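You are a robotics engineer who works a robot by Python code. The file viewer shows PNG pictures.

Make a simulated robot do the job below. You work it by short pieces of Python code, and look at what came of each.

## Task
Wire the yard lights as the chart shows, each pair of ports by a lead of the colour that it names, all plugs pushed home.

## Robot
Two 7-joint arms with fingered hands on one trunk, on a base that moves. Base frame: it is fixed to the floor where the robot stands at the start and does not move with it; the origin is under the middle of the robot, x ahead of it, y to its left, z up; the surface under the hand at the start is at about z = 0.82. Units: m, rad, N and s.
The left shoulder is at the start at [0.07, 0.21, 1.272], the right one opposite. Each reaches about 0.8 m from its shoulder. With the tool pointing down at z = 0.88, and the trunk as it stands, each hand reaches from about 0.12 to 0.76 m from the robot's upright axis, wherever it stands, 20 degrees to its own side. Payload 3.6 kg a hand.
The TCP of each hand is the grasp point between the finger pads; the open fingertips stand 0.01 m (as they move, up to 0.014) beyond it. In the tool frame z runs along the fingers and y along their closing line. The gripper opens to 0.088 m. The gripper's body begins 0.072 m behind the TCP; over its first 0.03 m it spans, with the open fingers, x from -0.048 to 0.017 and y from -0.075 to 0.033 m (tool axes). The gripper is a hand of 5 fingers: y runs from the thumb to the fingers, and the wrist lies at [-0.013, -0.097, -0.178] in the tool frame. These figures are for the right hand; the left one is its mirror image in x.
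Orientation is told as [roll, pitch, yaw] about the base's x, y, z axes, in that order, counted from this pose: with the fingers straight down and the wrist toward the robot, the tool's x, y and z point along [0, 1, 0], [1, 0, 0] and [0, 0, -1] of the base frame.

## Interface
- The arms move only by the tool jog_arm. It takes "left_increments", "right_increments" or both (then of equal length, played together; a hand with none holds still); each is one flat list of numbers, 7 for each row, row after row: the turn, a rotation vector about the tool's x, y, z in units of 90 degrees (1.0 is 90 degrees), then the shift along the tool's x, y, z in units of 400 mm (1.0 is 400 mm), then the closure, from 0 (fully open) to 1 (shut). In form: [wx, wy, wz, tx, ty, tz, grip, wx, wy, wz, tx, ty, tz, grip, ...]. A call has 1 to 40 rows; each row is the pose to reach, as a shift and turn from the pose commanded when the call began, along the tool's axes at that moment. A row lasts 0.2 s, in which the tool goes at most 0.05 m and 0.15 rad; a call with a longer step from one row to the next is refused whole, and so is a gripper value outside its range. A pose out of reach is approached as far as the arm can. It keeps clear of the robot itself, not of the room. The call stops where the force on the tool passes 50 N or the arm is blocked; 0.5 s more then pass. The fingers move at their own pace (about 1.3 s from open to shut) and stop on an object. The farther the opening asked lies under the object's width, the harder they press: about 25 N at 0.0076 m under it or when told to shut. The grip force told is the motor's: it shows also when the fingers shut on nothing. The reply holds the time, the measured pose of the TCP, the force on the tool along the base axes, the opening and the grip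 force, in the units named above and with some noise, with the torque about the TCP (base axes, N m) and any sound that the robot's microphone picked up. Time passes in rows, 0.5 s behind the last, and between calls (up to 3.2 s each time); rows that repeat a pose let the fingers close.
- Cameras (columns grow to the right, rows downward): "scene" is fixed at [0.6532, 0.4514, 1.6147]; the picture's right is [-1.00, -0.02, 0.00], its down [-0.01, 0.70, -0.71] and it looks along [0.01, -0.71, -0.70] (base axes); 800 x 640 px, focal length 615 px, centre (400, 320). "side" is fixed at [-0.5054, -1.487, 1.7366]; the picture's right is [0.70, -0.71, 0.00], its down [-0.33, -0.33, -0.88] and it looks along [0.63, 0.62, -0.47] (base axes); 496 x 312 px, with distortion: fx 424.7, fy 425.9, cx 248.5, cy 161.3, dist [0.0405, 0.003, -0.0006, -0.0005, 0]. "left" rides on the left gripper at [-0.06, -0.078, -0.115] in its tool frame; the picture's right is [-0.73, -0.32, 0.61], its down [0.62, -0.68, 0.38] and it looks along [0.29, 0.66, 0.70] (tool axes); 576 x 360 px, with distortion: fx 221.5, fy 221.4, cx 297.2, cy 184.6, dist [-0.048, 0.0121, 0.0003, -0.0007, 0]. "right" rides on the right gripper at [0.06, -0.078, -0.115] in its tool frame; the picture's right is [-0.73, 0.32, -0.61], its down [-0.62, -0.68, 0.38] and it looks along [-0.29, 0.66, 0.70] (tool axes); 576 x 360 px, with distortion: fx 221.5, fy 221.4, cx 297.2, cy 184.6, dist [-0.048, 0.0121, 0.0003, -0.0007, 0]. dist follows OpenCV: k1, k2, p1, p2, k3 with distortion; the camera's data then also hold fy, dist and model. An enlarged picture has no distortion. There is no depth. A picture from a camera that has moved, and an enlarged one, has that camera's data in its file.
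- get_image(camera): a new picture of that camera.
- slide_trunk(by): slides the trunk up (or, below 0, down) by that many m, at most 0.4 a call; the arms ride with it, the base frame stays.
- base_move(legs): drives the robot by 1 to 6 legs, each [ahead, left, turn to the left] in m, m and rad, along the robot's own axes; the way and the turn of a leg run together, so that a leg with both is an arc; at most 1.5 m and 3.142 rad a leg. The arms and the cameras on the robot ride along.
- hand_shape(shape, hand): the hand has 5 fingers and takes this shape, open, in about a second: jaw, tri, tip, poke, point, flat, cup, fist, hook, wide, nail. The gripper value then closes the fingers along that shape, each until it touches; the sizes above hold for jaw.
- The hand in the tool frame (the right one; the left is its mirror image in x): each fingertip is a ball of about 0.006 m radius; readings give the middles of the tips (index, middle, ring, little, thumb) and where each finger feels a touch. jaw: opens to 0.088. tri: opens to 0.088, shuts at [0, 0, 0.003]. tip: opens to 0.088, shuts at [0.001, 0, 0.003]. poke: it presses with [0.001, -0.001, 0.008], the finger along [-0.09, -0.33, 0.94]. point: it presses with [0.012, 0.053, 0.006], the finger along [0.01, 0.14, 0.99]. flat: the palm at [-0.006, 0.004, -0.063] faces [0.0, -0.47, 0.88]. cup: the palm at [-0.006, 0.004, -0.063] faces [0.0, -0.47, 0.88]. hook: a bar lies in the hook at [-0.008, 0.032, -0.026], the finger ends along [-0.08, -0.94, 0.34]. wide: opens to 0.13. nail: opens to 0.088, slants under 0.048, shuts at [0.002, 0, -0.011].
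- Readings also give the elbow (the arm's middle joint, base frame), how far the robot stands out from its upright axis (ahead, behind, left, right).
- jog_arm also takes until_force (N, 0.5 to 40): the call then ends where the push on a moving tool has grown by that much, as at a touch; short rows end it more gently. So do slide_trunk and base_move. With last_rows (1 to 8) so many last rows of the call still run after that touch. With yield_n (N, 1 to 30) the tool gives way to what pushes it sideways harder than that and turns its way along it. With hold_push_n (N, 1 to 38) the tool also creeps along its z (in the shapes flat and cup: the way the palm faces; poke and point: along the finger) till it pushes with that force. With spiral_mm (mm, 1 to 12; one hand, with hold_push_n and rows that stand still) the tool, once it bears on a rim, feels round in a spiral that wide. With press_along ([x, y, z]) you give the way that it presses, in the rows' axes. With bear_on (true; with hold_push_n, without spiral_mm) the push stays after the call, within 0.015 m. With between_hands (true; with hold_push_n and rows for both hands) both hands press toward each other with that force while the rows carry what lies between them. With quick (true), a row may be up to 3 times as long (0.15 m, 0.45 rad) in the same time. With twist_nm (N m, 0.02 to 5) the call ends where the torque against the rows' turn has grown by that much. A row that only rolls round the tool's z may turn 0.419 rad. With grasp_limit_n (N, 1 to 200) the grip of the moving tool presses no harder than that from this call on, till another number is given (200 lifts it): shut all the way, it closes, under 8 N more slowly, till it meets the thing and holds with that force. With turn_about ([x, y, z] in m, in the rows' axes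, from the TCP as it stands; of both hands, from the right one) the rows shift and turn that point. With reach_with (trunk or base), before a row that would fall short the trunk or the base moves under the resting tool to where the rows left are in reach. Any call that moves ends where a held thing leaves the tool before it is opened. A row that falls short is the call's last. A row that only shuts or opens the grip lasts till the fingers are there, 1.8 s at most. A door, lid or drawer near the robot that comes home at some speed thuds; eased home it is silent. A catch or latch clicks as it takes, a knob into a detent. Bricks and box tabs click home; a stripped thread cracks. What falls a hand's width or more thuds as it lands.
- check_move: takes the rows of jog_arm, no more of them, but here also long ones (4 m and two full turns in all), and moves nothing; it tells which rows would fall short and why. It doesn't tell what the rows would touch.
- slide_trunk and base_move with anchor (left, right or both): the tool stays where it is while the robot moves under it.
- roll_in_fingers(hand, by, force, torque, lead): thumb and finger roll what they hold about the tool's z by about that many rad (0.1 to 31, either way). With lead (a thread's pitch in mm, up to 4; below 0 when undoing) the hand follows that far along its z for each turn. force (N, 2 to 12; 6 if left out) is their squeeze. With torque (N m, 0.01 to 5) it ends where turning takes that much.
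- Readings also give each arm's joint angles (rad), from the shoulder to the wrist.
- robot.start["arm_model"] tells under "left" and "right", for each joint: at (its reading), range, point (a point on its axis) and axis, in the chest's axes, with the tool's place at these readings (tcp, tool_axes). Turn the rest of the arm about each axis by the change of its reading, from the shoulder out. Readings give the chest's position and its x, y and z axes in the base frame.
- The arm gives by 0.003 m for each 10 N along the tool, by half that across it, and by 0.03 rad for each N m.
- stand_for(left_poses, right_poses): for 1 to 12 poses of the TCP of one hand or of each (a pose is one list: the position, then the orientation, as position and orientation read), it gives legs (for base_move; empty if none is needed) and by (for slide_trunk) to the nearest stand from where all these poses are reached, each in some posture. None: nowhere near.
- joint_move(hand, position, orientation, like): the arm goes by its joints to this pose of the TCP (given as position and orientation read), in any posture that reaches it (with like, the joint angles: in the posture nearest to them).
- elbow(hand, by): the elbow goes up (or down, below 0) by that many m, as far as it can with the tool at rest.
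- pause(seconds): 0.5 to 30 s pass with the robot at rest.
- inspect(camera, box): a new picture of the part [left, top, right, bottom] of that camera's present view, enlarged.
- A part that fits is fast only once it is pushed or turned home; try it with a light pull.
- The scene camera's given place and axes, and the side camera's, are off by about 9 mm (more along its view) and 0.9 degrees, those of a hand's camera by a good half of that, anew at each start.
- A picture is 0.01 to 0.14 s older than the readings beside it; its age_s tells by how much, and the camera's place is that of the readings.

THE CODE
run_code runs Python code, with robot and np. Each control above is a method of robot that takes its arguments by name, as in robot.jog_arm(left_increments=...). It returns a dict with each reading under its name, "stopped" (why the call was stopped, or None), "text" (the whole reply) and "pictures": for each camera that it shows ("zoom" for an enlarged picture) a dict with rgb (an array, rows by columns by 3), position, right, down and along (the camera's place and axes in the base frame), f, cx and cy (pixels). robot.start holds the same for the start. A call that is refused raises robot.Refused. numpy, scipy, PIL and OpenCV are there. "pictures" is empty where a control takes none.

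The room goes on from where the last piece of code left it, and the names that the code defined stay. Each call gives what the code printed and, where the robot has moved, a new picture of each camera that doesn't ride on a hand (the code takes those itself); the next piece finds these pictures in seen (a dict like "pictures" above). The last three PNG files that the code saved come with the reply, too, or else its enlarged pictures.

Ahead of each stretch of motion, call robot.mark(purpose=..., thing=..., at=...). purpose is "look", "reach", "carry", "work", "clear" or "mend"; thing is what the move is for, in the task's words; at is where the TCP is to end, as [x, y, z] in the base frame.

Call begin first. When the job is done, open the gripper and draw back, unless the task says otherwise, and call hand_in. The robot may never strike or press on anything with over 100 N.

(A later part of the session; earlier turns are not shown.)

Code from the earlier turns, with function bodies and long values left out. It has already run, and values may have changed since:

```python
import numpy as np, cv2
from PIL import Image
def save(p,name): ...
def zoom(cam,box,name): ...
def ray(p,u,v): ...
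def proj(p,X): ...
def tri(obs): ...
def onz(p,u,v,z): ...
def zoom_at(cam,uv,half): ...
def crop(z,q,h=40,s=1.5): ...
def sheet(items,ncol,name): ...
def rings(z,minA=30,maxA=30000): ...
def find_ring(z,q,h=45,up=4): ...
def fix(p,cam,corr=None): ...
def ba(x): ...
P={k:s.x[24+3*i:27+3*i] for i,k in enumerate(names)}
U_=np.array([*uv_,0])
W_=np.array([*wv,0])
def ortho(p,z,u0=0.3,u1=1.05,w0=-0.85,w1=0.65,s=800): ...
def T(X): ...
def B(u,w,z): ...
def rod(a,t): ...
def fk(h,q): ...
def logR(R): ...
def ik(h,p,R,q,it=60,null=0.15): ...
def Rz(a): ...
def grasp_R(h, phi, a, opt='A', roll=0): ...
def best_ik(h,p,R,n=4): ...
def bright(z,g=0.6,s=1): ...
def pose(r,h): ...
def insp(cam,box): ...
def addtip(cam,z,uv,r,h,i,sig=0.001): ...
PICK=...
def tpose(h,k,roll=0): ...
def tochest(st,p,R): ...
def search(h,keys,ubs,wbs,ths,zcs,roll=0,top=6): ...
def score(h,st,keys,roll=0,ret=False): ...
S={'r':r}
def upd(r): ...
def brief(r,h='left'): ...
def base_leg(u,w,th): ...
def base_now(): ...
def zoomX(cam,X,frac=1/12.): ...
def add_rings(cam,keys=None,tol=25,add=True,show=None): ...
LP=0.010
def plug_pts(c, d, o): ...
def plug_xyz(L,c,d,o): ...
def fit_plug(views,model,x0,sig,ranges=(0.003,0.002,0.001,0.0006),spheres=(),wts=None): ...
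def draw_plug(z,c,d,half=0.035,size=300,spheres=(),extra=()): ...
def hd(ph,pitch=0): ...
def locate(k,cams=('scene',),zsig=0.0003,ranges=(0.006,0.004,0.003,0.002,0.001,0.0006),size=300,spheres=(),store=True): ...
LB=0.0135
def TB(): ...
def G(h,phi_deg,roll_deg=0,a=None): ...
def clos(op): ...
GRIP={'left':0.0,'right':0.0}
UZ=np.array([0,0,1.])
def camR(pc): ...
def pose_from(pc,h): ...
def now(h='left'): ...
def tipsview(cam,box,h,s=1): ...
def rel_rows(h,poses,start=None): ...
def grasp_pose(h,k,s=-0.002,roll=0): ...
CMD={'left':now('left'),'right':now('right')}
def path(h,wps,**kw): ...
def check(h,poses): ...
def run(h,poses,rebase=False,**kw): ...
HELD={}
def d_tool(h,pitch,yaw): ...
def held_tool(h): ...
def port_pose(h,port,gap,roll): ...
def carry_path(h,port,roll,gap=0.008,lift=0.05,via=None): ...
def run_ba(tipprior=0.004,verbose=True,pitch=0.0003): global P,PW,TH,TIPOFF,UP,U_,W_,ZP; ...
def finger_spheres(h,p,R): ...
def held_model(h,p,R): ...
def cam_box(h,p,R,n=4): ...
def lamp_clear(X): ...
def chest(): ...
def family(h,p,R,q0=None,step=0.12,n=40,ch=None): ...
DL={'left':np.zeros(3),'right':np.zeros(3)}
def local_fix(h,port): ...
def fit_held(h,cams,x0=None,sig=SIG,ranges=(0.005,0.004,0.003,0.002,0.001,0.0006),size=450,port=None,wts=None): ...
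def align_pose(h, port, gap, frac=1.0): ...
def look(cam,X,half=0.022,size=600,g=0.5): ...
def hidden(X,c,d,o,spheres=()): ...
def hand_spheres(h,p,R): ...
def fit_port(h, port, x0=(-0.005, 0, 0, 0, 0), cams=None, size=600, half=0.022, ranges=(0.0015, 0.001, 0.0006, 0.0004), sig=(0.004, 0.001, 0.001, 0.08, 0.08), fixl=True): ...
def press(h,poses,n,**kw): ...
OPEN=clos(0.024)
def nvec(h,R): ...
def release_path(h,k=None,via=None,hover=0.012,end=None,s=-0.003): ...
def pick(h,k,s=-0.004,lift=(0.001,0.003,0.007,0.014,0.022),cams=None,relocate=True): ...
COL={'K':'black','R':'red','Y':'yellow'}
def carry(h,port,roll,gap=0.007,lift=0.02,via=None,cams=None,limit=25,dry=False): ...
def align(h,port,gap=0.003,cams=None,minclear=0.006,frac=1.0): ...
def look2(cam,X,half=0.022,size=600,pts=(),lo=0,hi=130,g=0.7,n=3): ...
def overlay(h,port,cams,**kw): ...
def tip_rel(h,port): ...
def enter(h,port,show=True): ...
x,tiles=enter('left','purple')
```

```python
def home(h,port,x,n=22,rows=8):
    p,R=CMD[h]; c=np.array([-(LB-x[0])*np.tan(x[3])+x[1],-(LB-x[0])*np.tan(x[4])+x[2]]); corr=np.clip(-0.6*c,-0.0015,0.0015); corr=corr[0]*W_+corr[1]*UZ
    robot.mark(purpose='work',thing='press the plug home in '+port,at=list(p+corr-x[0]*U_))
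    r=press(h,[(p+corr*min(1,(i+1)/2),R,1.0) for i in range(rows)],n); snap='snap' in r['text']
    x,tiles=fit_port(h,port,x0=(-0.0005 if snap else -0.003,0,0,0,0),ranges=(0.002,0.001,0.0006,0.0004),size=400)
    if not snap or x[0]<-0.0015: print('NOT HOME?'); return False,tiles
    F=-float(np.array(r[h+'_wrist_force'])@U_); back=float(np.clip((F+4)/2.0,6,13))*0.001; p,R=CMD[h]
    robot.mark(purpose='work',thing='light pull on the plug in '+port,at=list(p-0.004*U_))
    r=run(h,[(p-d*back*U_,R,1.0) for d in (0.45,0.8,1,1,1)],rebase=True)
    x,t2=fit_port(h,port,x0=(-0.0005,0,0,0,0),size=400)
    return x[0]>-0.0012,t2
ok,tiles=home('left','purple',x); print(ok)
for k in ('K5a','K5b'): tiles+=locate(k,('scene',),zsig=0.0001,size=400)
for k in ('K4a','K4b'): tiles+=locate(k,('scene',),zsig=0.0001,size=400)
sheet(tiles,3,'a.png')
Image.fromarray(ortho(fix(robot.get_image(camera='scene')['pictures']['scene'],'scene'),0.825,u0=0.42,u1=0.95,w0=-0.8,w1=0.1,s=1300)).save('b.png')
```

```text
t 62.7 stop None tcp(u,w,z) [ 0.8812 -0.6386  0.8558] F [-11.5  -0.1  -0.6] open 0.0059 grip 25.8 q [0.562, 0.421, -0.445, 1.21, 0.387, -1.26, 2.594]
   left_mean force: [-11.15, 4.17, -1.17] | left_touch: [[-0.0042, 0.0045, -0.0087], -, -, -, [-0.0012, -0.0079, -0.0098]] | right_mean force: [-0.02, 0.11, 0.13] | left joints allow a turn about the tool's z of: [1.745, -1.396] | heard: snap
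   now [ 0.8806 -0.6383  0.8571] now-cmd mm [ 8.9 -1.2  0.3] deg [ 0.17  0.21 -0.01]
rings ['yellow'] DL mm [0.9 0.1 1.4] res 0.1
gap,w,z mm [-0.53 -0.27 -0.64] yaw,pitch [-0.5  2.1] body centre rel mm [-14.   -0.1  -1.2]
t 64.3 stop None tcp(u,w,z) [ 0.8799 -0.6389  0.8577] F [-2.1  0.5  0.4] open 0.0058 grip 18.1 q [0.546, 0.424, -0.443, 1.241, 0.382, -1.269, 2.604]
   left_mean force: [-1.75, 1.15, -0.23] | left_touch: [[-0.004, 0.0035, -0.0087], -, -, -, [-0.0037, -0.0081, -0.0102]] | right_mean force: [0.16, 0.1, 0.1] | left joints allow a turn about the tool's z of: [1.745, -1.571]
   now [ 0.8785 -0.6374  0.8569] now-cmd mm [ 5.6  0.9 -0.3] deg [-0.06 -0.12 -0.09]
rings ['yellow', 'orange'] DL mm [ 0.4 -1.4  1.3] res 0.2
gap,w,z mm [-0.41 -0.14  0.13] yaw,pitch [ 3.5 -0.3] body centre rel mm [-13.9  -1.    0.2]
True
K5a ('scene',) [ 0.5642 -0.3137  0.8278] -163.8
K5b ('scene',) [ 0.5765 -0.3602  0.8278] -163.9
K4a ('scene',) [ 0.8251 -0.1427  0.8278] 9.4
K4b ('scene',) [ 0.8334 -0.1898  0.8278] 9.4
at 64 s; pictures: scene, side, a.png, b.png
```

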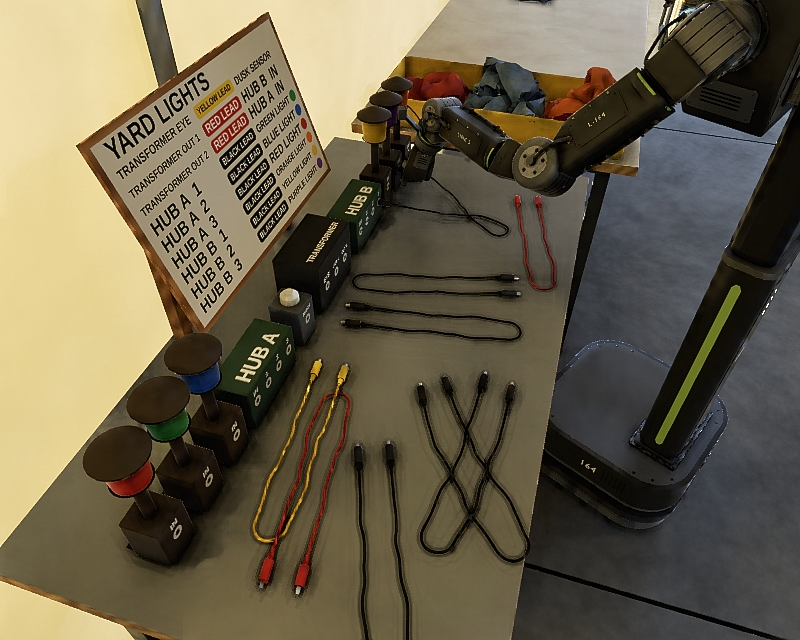

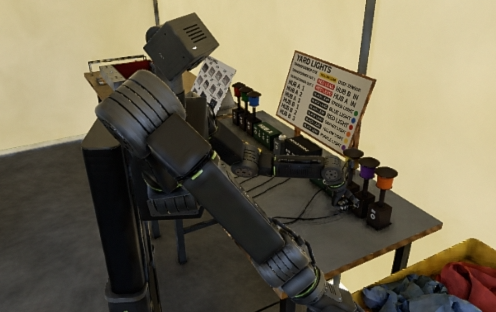

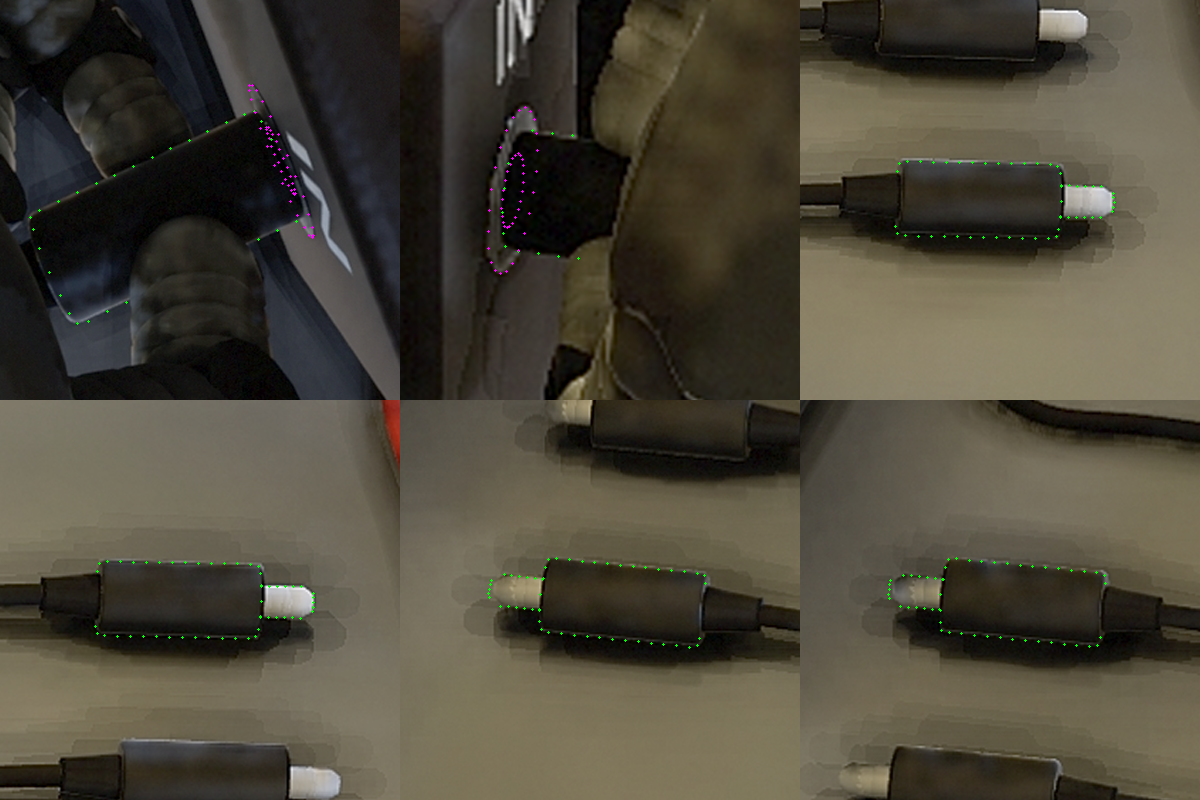

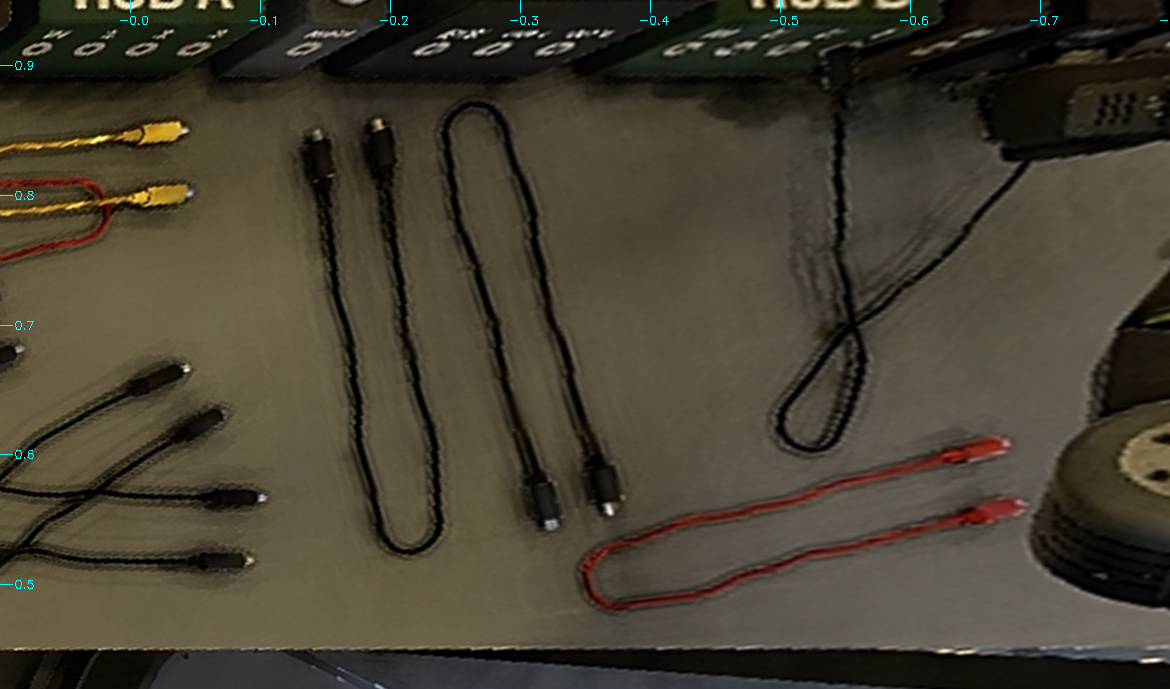

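```python
def pull(h,port,rows=5):
    p,R=CMD[h]
    robot.mark(purpose='work',thing='light pull on the plug in '+port,at=list(p-0.004*U_))
    r=run(h,[(p,R,1.0)]*rows,rebase=True,hold_push_n=4,press_along=[float(v) for v in -R.T@U_])
    x,t2=fit_port(h,port,x0=(-0.0005,0,0,0,0),size=400)
    return x[0]>-0.0012,t2
ok,tiles=pull('left','purple',4); print(ok)
via=[(B(0.72,-0.52,0.93),G('left',-65),OPEN),(B(0.60,-0.37,0.91),G('left',-140),OPEN)]
ps=release_path('left','K5a',via=via,s=-0.006); print(len(ps),check('left',ps))
pg,Rg=grasp_pose('left','K5a',s=-0.006)
for q,mg,el in family('left',pg,Rg)[::2]: print(q.round(2),round(mg,2),el.round(2))
```

```text
t 65.8 stop None tcp(u,w,z) [ 0.8764 -0.6382  0.8563] F [2.9 0.2 0.9] open 0.0055 grip 25.2 q [0.539, 0.426, -0.442, 1.253, 0.38, -1.272, 2.608]
   left_mean force: [2.07, -0.85, 0.78] | left_touch: [[-0.0045, 0.0037, -0.0088], -, -, -, [-0.0047, -0.0078, -0.0095]] | right_mean force: [0.13, 0.27, 0.09] | left joints allow a turn about the tool's z of: [1.745, -1.222]
   now [ 0.8771 -0.6374  0.8572] now-cmd mm [-1.3  0.   0.4] deg [-0.09  0.03  0.07]
rings ['yellow', 'orange'] DL mm [ 0.5 -1.6  0.7] res 0.2
gap,w,z mm [-0.5  -0.13  0.02] yaw,pitch [ 3.9 -0.2] body centre rel mm [-14.   -1.1   0.1]
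True
29 every row is in reach
[ 0.46  1.46 -1.56  1.33  2.86 -1.01 -1.75] 0.0 [ 0.1   0.51 -0.06]
[ 0.15  1.45 -1.21  1.33  2.79 -1.02 -1.71] 0.07 [ 0.09  0.51 -0.06]
[-0.15  1.43 -0.85  1.33  2.71 -1.04 -1.66] 0.16 [ 0.08  0.51 -0.07]
[-0.42  1.37 -0.49  1.33  2.57 -1.08 -1.58] 0.29 [ 0.06  0.51 -0.08]
[-0.58  1.25 -0.16  1.33  2.35 -1.16 -1.46] 0.25 [ 0.04  0.5  -0.1 ]
[-0.59  1.06  0.1   1.33  2.07 -1.32 -1.34] 0.09 [ 0.01  0.48 -0.14]
at 66 s; pictures: scene, side, 613_zoom.png, 616_zoom.png, 618_zoom.png
```

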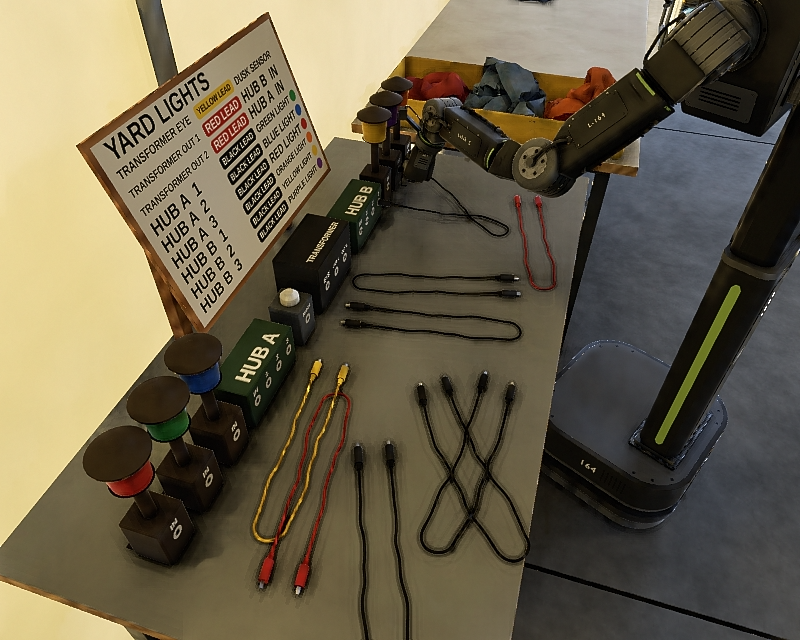

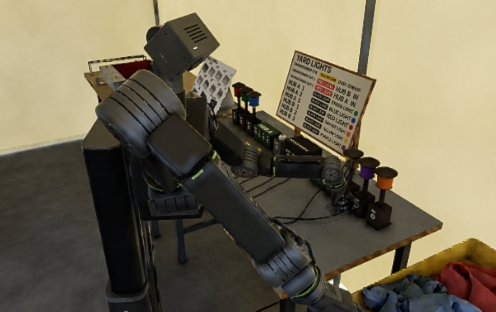

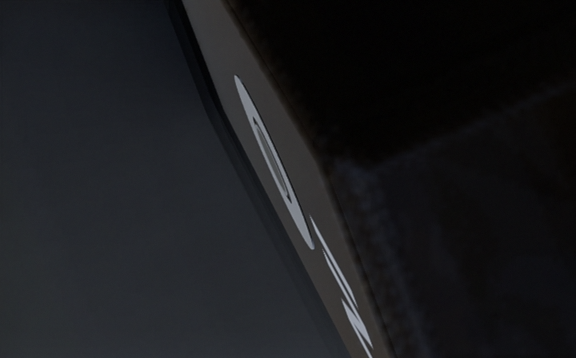

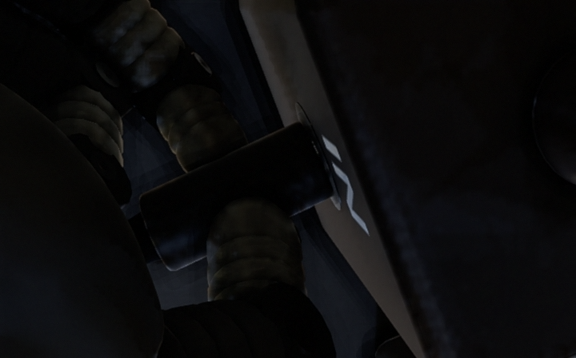

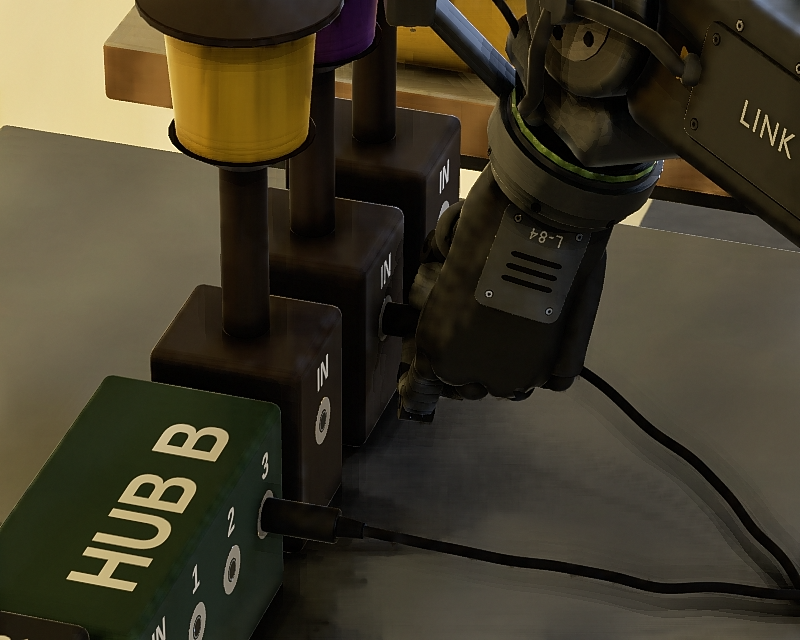

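```python
def release_path(h,k=None,via=None,hover=0.012,end=None,s=-0.006,high=0.06):
    p,R=CMD[h]; n=nvec(h,R); g0=GRIP[h]
    ps=[(p,R,OPEN)]*2
    GRIP[h]=OPEN
    wps=[(p+0.012*n-0.024*U_,R,OPEN),(p+0.025*n+0.02*UZ-0.055*U_,R,OPEN)]+(via or [])
    if k:
        pg,Rg=grasp_pose(h,k,s=s); pg[2]+=0.8288-PICK[k][3]
        wps+=[(pg+high*UZ,Rg,OPEN),(pg+hover*UZ,Rg,OPEN)]
    else: wps+=end
    ps+=path(h,wps,start=(ps[-1][0],R)); GRIP[h]=g0
    return ps+[ps[-1]]
def goto_next(h,k,via=None,dry=False,**kw):
    ps=release_path(h,k,via=via,**kw); c=check(h,ps); cl=[lamp_clear(cam_box(h,p+DL[h],R)) for p,R,_ in ps]
    print(len(ps),c,'lamp clearance',np.round(np.array(cl[1:6])*1000),round(min(cl)*1000))
    if dry or c!='every row is in reach' or min(cl)<min(0.004,cl[0]-0.0005): return None
    robot.mark(purpose='reach',thing='plug of the '+COL[k[0]]+' lead',at=list(ps[-1][0]))
    r=run(h,ps); u,w,ph,_=PICK[k]; PICK[k]=(u,w,ph,0.8275); pn,Rn=now(h)
    return locate(k,(h,),zsig=0.00005,size=450,ranges=(0.004,0.003,0.002,0.001,0.0006),spheres=finger_spheres(h,pn,Rn))
tiles=goto_next('left','K5a',via=via)
if tiles: sheet(tiles+[look2('scene',P['purple']-0.02*U_,half=0.04,size=450)],2,'a.png')
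```

```text
30 every row is in reach lamp clearance [ 9. 26. 49. 69. 86.] 9
t 74.4 stop None tcp(u,w,z) [ 0.5665 -0.3158  0.8281] F [-0.4 -0.1 -0.6] open 0.0244 grip 0.0 q [1.29, 1.443, -2.498, 1.367, -0.108, 0.99, 1.292]
   left joints allow a turn about the tool's z of: [0.524, -0.698]
   now [ 0.5665 -0.3166  0.8284] now-cmd mm [ 1.8 -2.5 -1.8] deg [-0.25 -0.13  0.3 ]
K5a ('left',) [ 0.5656 -0.3154  0.8275] -165.2
at 74 s; pictures: scene, side, a.png
```

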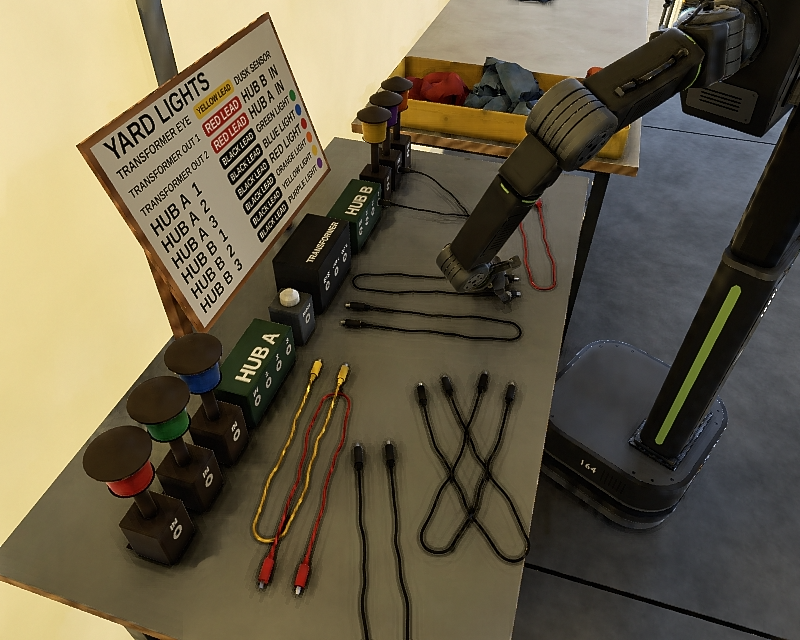

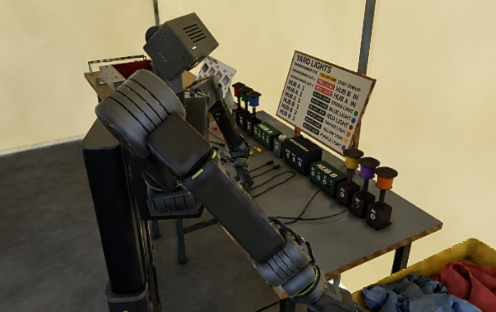

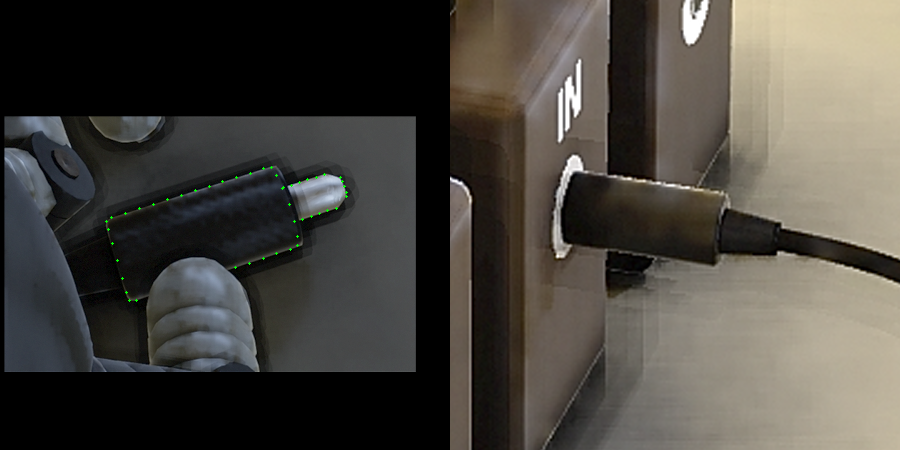

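```python
tiles=pick('left','K5a',s=-0.006)
if tiles:
    sheet(tiles,1,'a.png')
    HELD['left']=HELD['left']+[0.0005,-0.0005,0.001,np.radians(-3),0]
    via=[(B(0.62,-0.36,0.89),G('left',-115)),(B(0.73,-0.43,0.885),G('left',-45,-15))]
    carry('left','B2',-40,via=via,lift=0.03,dry=True)
```

```text
K5a ('left',) [ 0.5656 -0.3154  0.8275] -165.2
off [-1.8  2.5  0. ]
t 76.4 stop stopped in row 8 (left hand): the force on the tool changed by as much as was asked; the commanded pose now lies on the row's line, as far along as the tool got tcp(u,w,z) [ 0.5647 -0.3143  0.8179] F [0.5 0.3 2. ] open 0.0245 grip 0.1 q [1.066, 1.426, -2.272, 1.323, -0.138, 1.007, 1.286]
   left_touch: [-, [0.0097, 0.0015, -0.0205], -, -, -] | left joints allow a turn about the tool's z of: [0.524, -0.698] | stopped in row 8 (left hand): the force on the tool changed by as much as was asked; the commanded pose now lies on the row's line, as far along as the tool got
   now [ 0.5642 -0.3141  0.8181] now-cmd mm [-0.  -0.7  3.9] deg [-0.28 -0.06  0.19]
touch height -0.1
t 78.9 stop None tcp(u,w,z) [ 0.565  -0.3124  0.816 ] F [0.3 1.4 2.7] open 0.008 grip 5.9 q [1.059, 1.421, -2.272, 1.318, -0.131, 1.007, 1.281]
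   left_mean force: [0.49, 0.3, 2.18] | left_touch: [[-0.0016, 0.005, -0.0104], -, -, -, [-0.0014, -0.0114, -0.0091]] | right_mean force: [-0.08, 0.18, 0.03] | left joints allow a turn about the tool's z of: [0.524, -0.698]
   now [ 0.5631 -0.3145  0.8165] now-cmd mm [-1.1 -0.4 -0.4] deg [0.04 0.03 0.02]
t 80.6 stop None tcp(u,w,z) [ 0.5628 -0.314   0.8376] F [0.7 0.2 0.5] open 0.0068 grip 2.1 q [1.124, 1.506, -2.25, 1.401, -0.244, 1.009, 1.37]
   left_touch: [[-0.0031, 0.0036, -0.0099], -, -, -, [-0.0029, -0.0092, -0.0112]] | left joints allow a turn about the tool's z of: [0.524, -0.698]
   now [ 0.5615 -0.3145  0.8377] now-cmd mm [-2.7 -0.4 -1.2] deg [-0.03 -0.01 -0.12]
[[-0.0025, 0.0081, -0.0099], [0.0069, -0.0029, -0.0463], [0.021, -0.0051, -0.0517], [0.0306, -0.0056, -0.0566], [-0.0019, -0.0138, -0.0116]]
held s,y,n mm [ 4.  -0.7  0.4] pitch,yaw [-2.8 -1. ] tip [ 0.5383 -0.3194  0.8489] dir [-0.97 -0.24  0.05]
29 every row is in reach lamp clearance 81
at 81 s; pictures: scene, side, a.png
```

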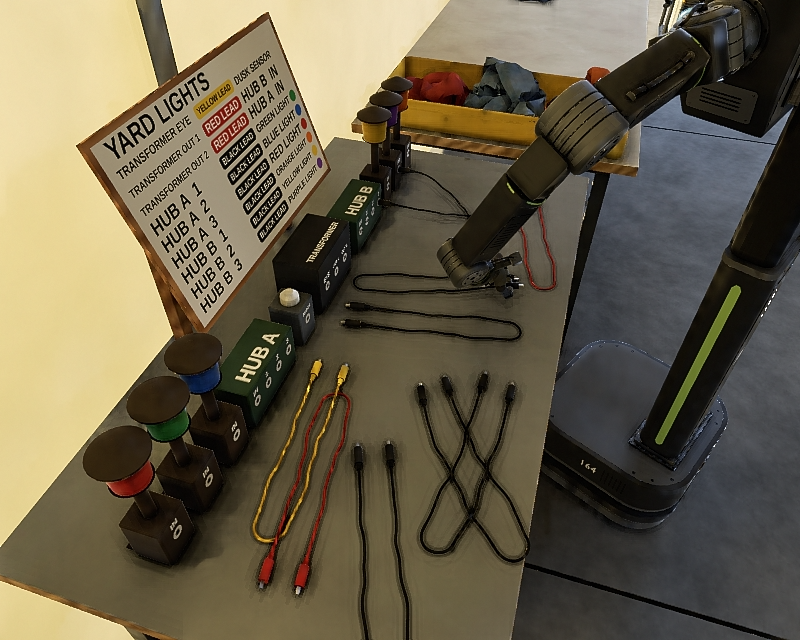

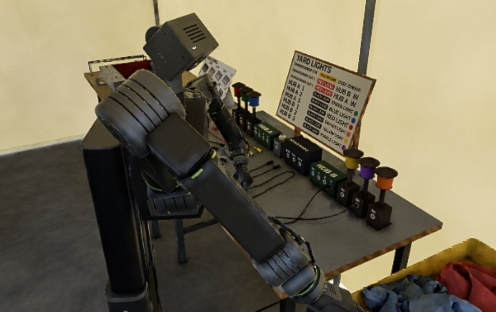

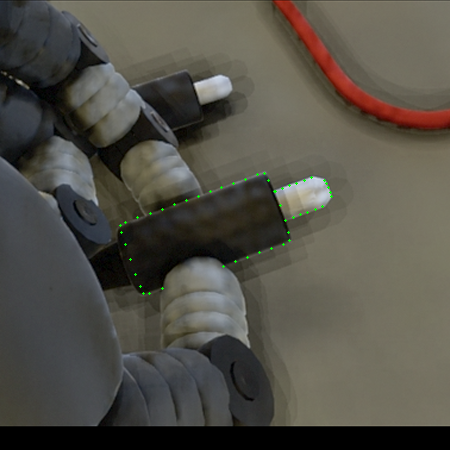

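```python
def touch_prior(h):
    t=S['r'].get(h+'_touch')
    try:
        a,b=np.array(t[0],float),np.array(t[4],float); assert a.shape==(3,) and b.shape==(3,)
    except Exception: return None
    d0=d_tool(h,0,0); n=np.cross(d0,[0,1.,0]); n*=np.sign(-n[2]); m=(a+b)/2-np.array([-0.002 if h=='left' else 0.002,0,-0.010])
    return m[1],m@n,-np.arctan2((a-b)@d0,(a-b)[1])
def fit_held(h,cams,x0=None,sig=None,ranges=(0.004,0.003,0.002,0.001,0.0006,0.0004),size=450,port=None,wts=None):
    if port: local_fix(h,port)
    p,R=now(h); p=p+DL[h]; m=held_model(h,p,R); x0=np.array(HELD[h] if x0 is None else x0,float); tp=touch_prior(h)
    if tp is not None: x0[1]=tp[0]; x0[2]=tp[1]+0.0005; x0[4]=tp[2]*0.7; print('touch prior',np.round([tp[0]*1000,tp[1]*1000,np.degrees(tp[2])],1))
    sig=(0.004,0.0007,0.001,0.12,0.04)
    c,d=m(x0); views=[]
    for cm in cams:
        zs=[zoomX(cm,c+0.014*d,frac=1/6. if cm==h else 1/12.) for i in range(1 if cm==h else 3)]
        v=fix(zs[0],cm); v['rgb']=np.mean([np.asarray(q['rgb']).astype(np.float32) for q in zs],0)
        if cm==h: v['position']=v['position']+DL[h]
        views.append(v)
    sp=hand_spheres(h,p,R)
    x=fit_plug(views[:1],m,x0,sig,ranges[:4],sp)
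    if len(views)>1: x=fit_plug(views,m,x,(0.002,0.0008,0.001,0.08,0.06),ranges[2:],sp,wts)
    c,d=m(x); HELD[h]=x; tip=c+(LB+LP)*d
    print('held s,y,n mm',(x[:3]*1000).round(1),'pitch,yaw',np.degrees(x[3:]).round(1),'tip',T(tip).round(4) if not port else ('rel mm',(T(tip-P[port])*1000).round(1)),'dir',T(d).round(3))
    if port: return overlay(h,port,cams,size=500)
    return [draw_plug(v,c,d,half=0.04,size=size,spheres=sp) for v in views]
print(S['r']['left_touch'])
tiles=carry('left','B2',-40,via=via,lift=0.03)
if tiles: sheet(tiles,2,'a.png')
```

```text
[[-0.0031, 0.0036, -0.0099], None, None, None, [-0.0029, -0.0092, -0.0112]]
29 every row is in reach lamp clearance 81
t 86.8 stop None tcp(u,w,z) [ 0.8574 -0.454   0.8551] F [ 0.4 -0.5  1. ] open 0.005 grip 11.3 q [0.974, 1.145, -1.531, 1.457, 1.004, -0.827, 2.902]
   left_touch: [[-0.0038, 0.0041, -0.0098], -, -, -, [-0.0029, -0.0095, -0.0115]] | left joints allow a turn about the tool's z of: [1.571, -1.745]
   now [ 0.8557 -0.4531  0.8554] now-cmd mm [-2.1 -1.  -1.9] deg [-0.03  0.13 -0.24]
[-0.0028, 0.0073, -0.01] [-0.0032, -0.0136, -0.0107]
rings ['BIN', 'B1', 'B2'] DL mm [ 0.7 -1.6  0.2] res 0.2
touch prior [-2.7  1.3 -7. ]
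held s,y,n mm [ 3.8 -2.2  2.7] pitch,yaw [-7.3  0.1] tip ('rel mm', array([-8.9, -1.7,  0.2])) dir [1.    0.027 0.005]
at 87 s; pictures: scene, side, a.png
```

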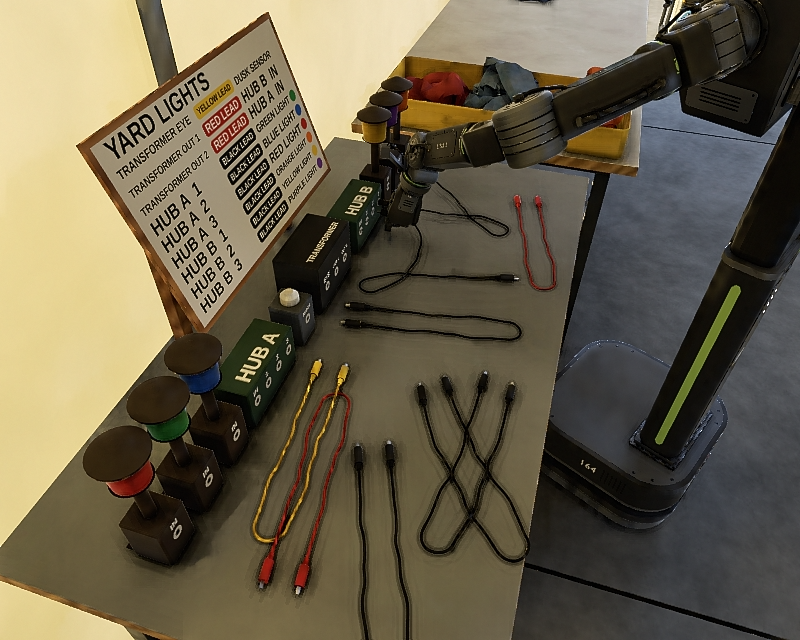

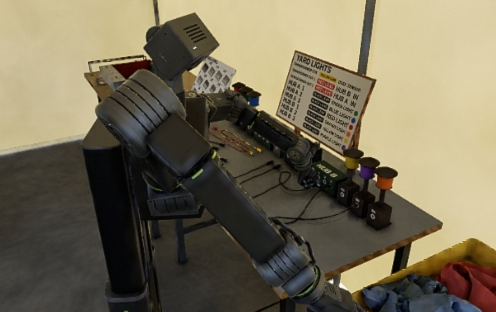

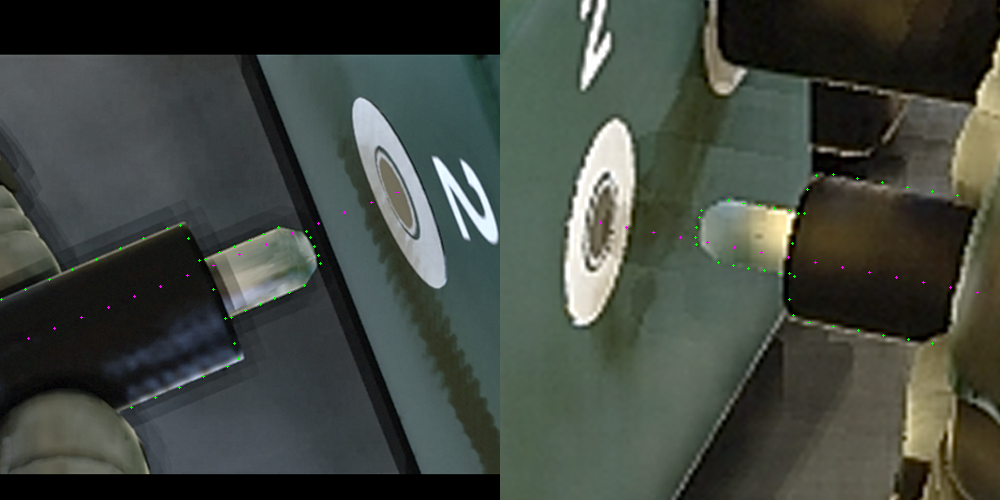

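```python
def home(h,port,x,n=22,rows=8):
    p,R=CMD[h]; c=np.array([-(LB-x[0])*np.tan(x[3])+x[1],-(LB-x[0])*np.tan(x[4])+x[2]]); corr=np.clip(-0.6*c,-0.0015,0.0015); corr=corr[0]*W_+corr[1]*UZ
    robot.mark(purpose='work',thing='press the plug home in '+port,at=list(p+corr-x[0]*U_))
    r=press(h,[(p+corr*min(1,(i+1)/2),R,1.0) for i in range(rows)],n); snap='snap' in r['text']
    x,tiles=fit_port(h,port,x0=(-0.0005 if snap else -0.003,0,0,0,0),ranges=(0.002,0.001,0.0006,0.0004),size=400)
    if not snap or x[0]<-0.0015: print('NOT HOME?'); return False,tiles
    F=-float(np.array(r[h+'_wrist_force'])@U_); back=float(np.clip(F/2.0,3,10))*0.001; p,R=CMD[h]
    robot.mark(purpose='work',thing='light pull on the plug in '+port,at=list(p-0.004*U_))
    r=run(h,[(p-d*back*U_,R,1.0) for d in (0.5,1,1,1,1,1)],rebase=True,hold_push_n=4,press_along=[float(v) for v in -R.T@U_])
    x,t2=fit_port(h,port,x0=(-0.0005,0,0,0,0),size=400)
    return x[0]>-0.0012,t2
def plug_in(h,port):
    x,tiles=enter(h,port)
    if x[0]<-0.0075 or np.hypot(x[1],x[2])>0.001: print('NOT ENTERED?'); sheet(tiles,2,'a.png'); return False
    ok,t2=home(h,port,x); sheet([cv2.resize(t,(400,400)) for t in tiles]+t2,4,'a.png'); print('OK' if ok else 'FAIL'); return ok
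ok=plug_in('left','B2')
```

```text
t 89.3 stop stopped in row 10 (left hand): the force on the tool changed by as much as was asked; the commanded pose now lies on the row's line, as far along as the tool got tcp(u,w,z) [ 0.8702 -0.4506  0.8544] F [-0.7 -0.1 -0.4] open 0.005 grip 20.5 q [0.979, 1.119, -1.518, 1.391, 1.042, -0.822, 2.845]
   left_touch: [[-0.0039, 0.004, -0.0099], -, -, -, [-0.0025, -0.0082, -0.0108]] | left joints allow a turn about the tool's z of: [1.571, -1.396] | stopped in row 10 (left hand): the force on the tool changed by as much as was asked; the commanded pose now lies on the row's line, as far along as the tool got
   now [ 0.8694 -0.4518  0.8544] now-cmd mm [-6.4 -1.9 -2.8] deg [ 0.01  0.14 -0.14]
rings ['BIN', 'B1'] DL mm [-0.1 -0.2  0.8] res 0.2
gap,w,z mm [-6.27  0.08 -0.02] yaw,pitch [-1.3  1.5] body centre rel mm [-19.8   0.5  -0.5]
t 91.2 stop None tcp(u,w,z) [ 0.8765 -0.4496  0.8536] F [-16.9   2.5  -3.4] open 0.0048 grip 24.5 q [0.983, 1.093, -1.51, 1.335, 1.072, -0.82, 2.8]
   left_mean force: [-12.1, 5.78, -2.61] | left_touch: [[-0.0018, 0.0054, -0.0104], -, -, -, [0.0031, -0.0066, -0.0135]] | right_mean force: [0.24, -0.16, 0.03] | left joints allow a turn about the tool's z of: [1.571, -1.222]
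   now [ 0.8761 -0.4489  0.8551] now-cmd mm [6.7 3.2 0.4] deg [0.22 0.04 0.22]
rings ['BIN', 'B1'] DL mm [ 0.3 -1.8  0.6] res 0.1
gap,w,z mm [-3.05  0.11 -1.35] yaw,pitch [-6.5  1.3] body centre rel mm [-16.4   2.   -1.7]
NOT HOME?
FAIL
at 91 s; pictures: scene, side, a.png
```

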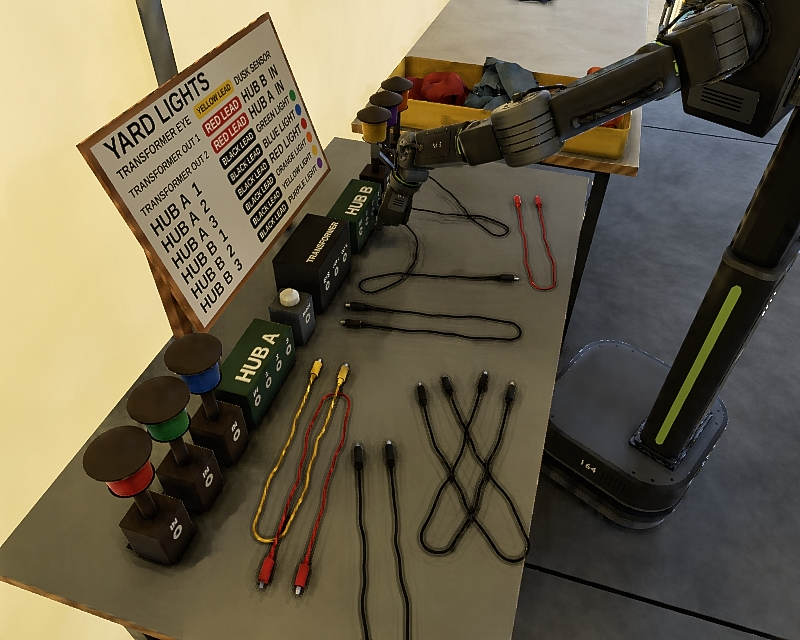

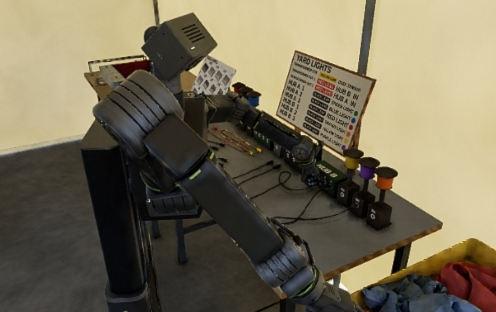

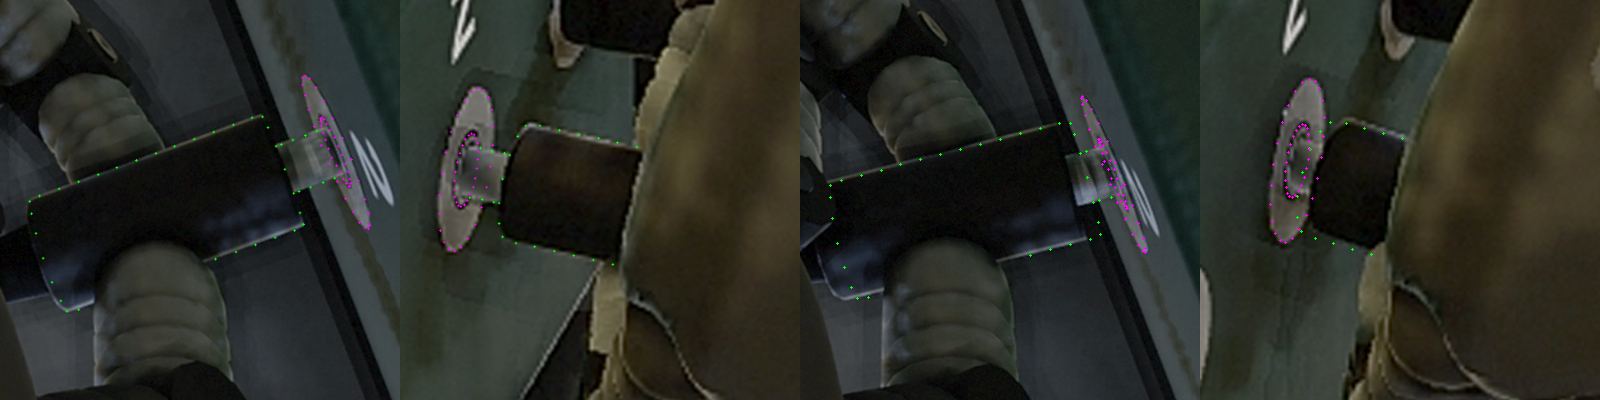

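```python
x,tiles=fit_port('left','B2',x0=(-0.0045,0,0,-0.1,0.05),size=400,fixl=False)
ok,t2=home('left','B2',x,n=24,rows=7); sheet(tiles+t2,4,'a.png'); print(ok)
```

```text
gap,w,z mm [-4.65  0.35 -0.33] yaw,pitch [-6.6  2.5] body centre rel mm [-18.    2.4  -1.1]
t 93.0 stop None tcp(u,w,z) [ 0.8805 -0.451   0.8558] F [-19.6   3.8  -3.2] open 0.0048 grip 24.8 q [0.986, 1.082, -1.508, 1.316, 1.08, -0.824, 2.787]
   left_mean force: [-17.93, 8.63, -3.31] | left_touch: [[-0.0021, 0.0058, -0.0096], -, -, -, [0.0031, -0.0063, -0.013]] | right_mean force: [0.06, 0.04, 0.07] | left joints allow a turn about the tool's z of: [1.571, -1.222]
   now [ 0.8798 -0.4501  0.8556] now-cmd mm [ 3.7  0.2 -0.2] deg [-0.11  0.01 -0.06]
rings ['BIN', 'B1'] DL mm [-0.3 -1.2  0.8] res 0.1
gap,w,z mm [-4.37  0.14 -0.6 ] yaw,pitch [-6.4  3.3] body centre rel mm [-17.7   2.1  -1.6]
NOT HOME?
False
at 93 s; pictures: scene, side, a.png
```

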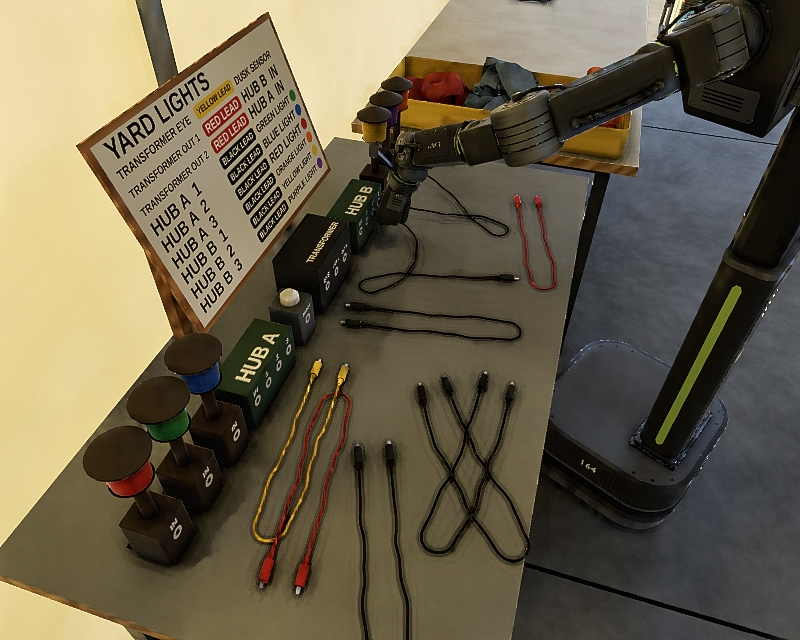

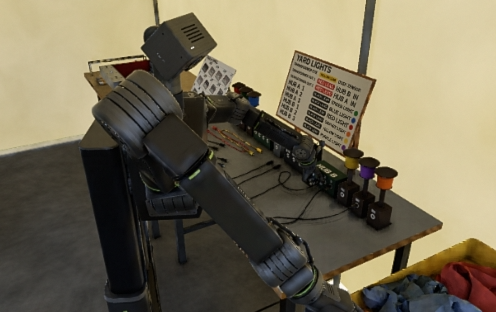

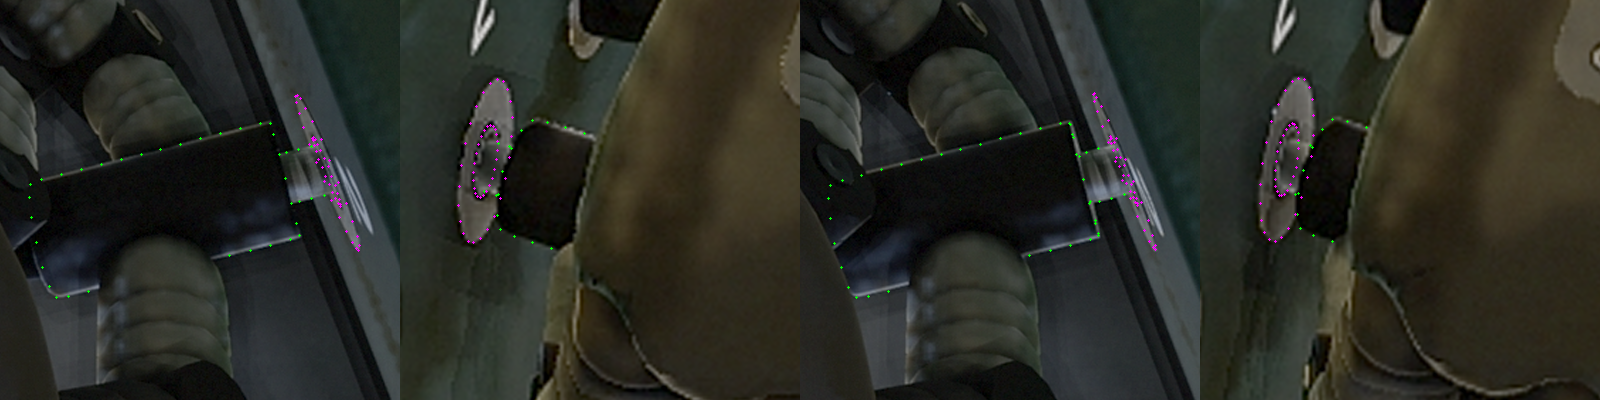

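```python
p,R=CMD['left']; corr=-0.0022*W_+0.0015*UZ
robot.mark(purpose='mend',thing='straighten the plug in HUB B 2',at=list(p+corr))
r=press('left',[(p-0.004*U_*min(1,(i+1)/2)+corr*min(1,(i+1)/3),R,1.0) for i in range(5)],10,grasp_limit_n=40); print(r['left_fingertips'])
x,tiles=fit_port('left','B2',x0=(-0.0045,0,0,0,0),size=500,ranges=(0.002,0.0015,0.001,0.0006,0.0004)); sheet(tiles,2,'a.png')
```

```text
t 94.5 stop None tcp(u,w,z) [ 0.8803 -0.4536  0.8566] F [-7.5  3.9 -4.4] open 0.0041 grip 24.6 q [0.986, 1.091, -1.504, 1.339, 1.07, -0.833, 2.805]
   left_mean force: [-8.49, 7.48, -4.12] | left_touch: [[-0.0027, 0.0057, -0.0091], -, -, -, [0.0006, -0.0059, -0.0128]] | right_mean force: [0.09, -0.18, 0.12] | left joints allow a turn about the tool's z of: [1.571, -1.222]
   now [ 0.8796 -0.4527  0.8562] now-cmd mm [ 3.8 -0.3 -0.9] deg [-0.01  0.07 -0.01]
[[-0.0034, 0.0089, -0.0088], [0.0063, -0.0017, -0.0491], [0.0215, -0.0029, -0.0559], [0.0308, -0.0037, -0.059], [0.0012, -0.0102, -0.0125]]
rings ['BIN', 'B1'] DL mm [-0.3 -1.3  1. ] res 0.1
gap,w,z mm [-2.31 -0.21 -0.73] yaw,pitch [0.2 0. ] body centre rel mm [-15.8  -0.3  -0.7]
at 95 s; pictures: scene, side, a.png
```

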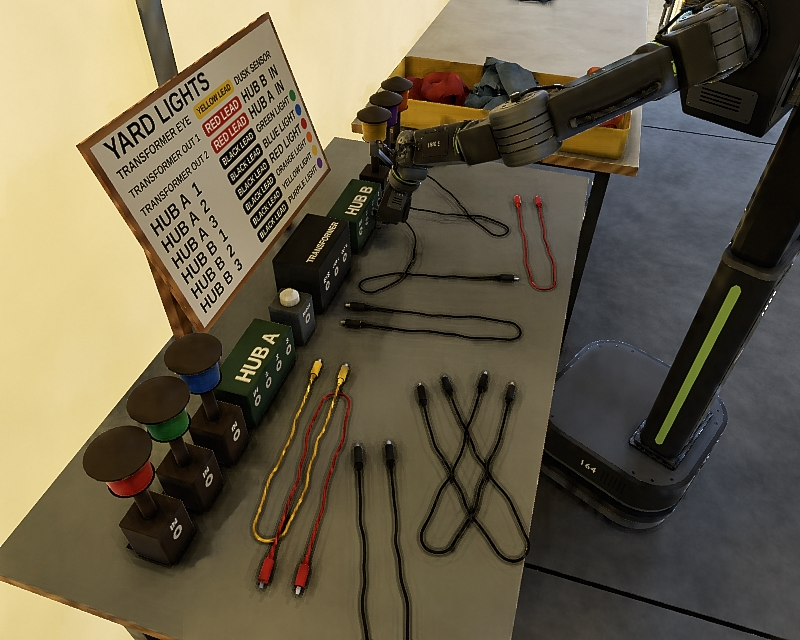

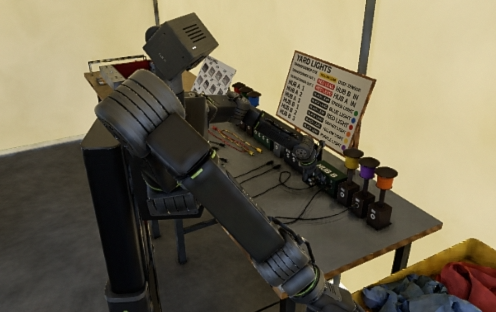

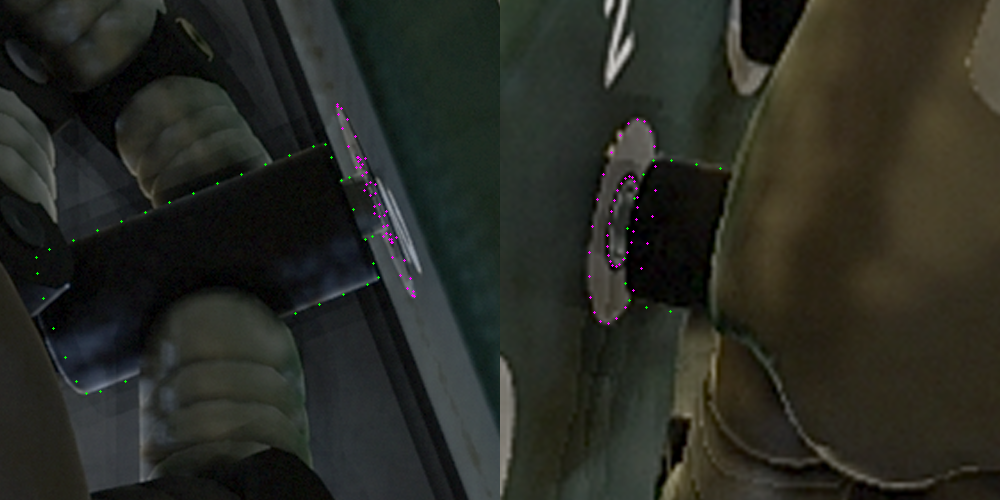

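```python
ok,t2=home('left','B2',np.array([-0.0023,0,0,0,0]),n=21,rows=6); sheet(t2,2,'a.png'); print(ok)
```

```text
t 96.0 stop None tcp(u,w,z) [ 0.8827 -0.4527  0.8548] F [-17.2   3.1  -3.9] open 0.0043 grip 25.2 q [0.99, 1.075, -1.499, 1.307, 1.086, -0.833, 2.779]
   left_mean force: [-10.77, 6.21, -3.65] | left_touch: [[-0.0029, 0.0052, -0.0089], -, -, -, [0.0015, -0.0065, -0.0132]] | right_mean force: [-0.27, -0.01, -0.13] | left joints allow a turn about the tool's z of: [1.571, -1.222] | heard: snap
   now [ 0.8825 -0.4525  0.8581] now-cmd mm [2.9 0.2 1.9] deg [-0.04  0.    0.11]
no rings; keep [-0.00063568 -0.00113493  0.00100131]
gap,w,z mm [-0.72 -0.17 -0.08] yaw,pitch [-0.7 -1. ] body centre rel mm [-14.2  -0.    0.2]
t 97.4 stop None tcp(u,w,z) [ 0.8744 -0.4552  0.857 ] F [ 7.   0.5 -0.4] open 0.003 grip 24.7 q [0.974, 1.108, -1.494, 1.381, 1.047, -0.836, 2.827]
   left_mean force: [7.75, -1.29, -1.36] | left_touch: [[-0.002, 0.006, -0.0085], -, -, -, [-0.0025, -0.0065, -0.0117]] | right_mean force: [0.16, 0.15, -0.1] | left joints allow a turn about the tool's z of: [1.571, -1.396]
   now [ 0.8735 -0.4546  0.8575] now-cmd mm [-0.4 -2.1 -0.6] deg [-0.11 -0.08 -0.34]
rings ['BIN', 'B1'] DL mm [ 1.1 -1.5  1. ] res 0.1
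gap,w,z mm [ 0.43 -0.34  0.61] yaw,pitch [2.8 1. ] body centre rel mm [-13.   -1.    0.4]
True
at 97 s; pictures: scene, side, a.png
```

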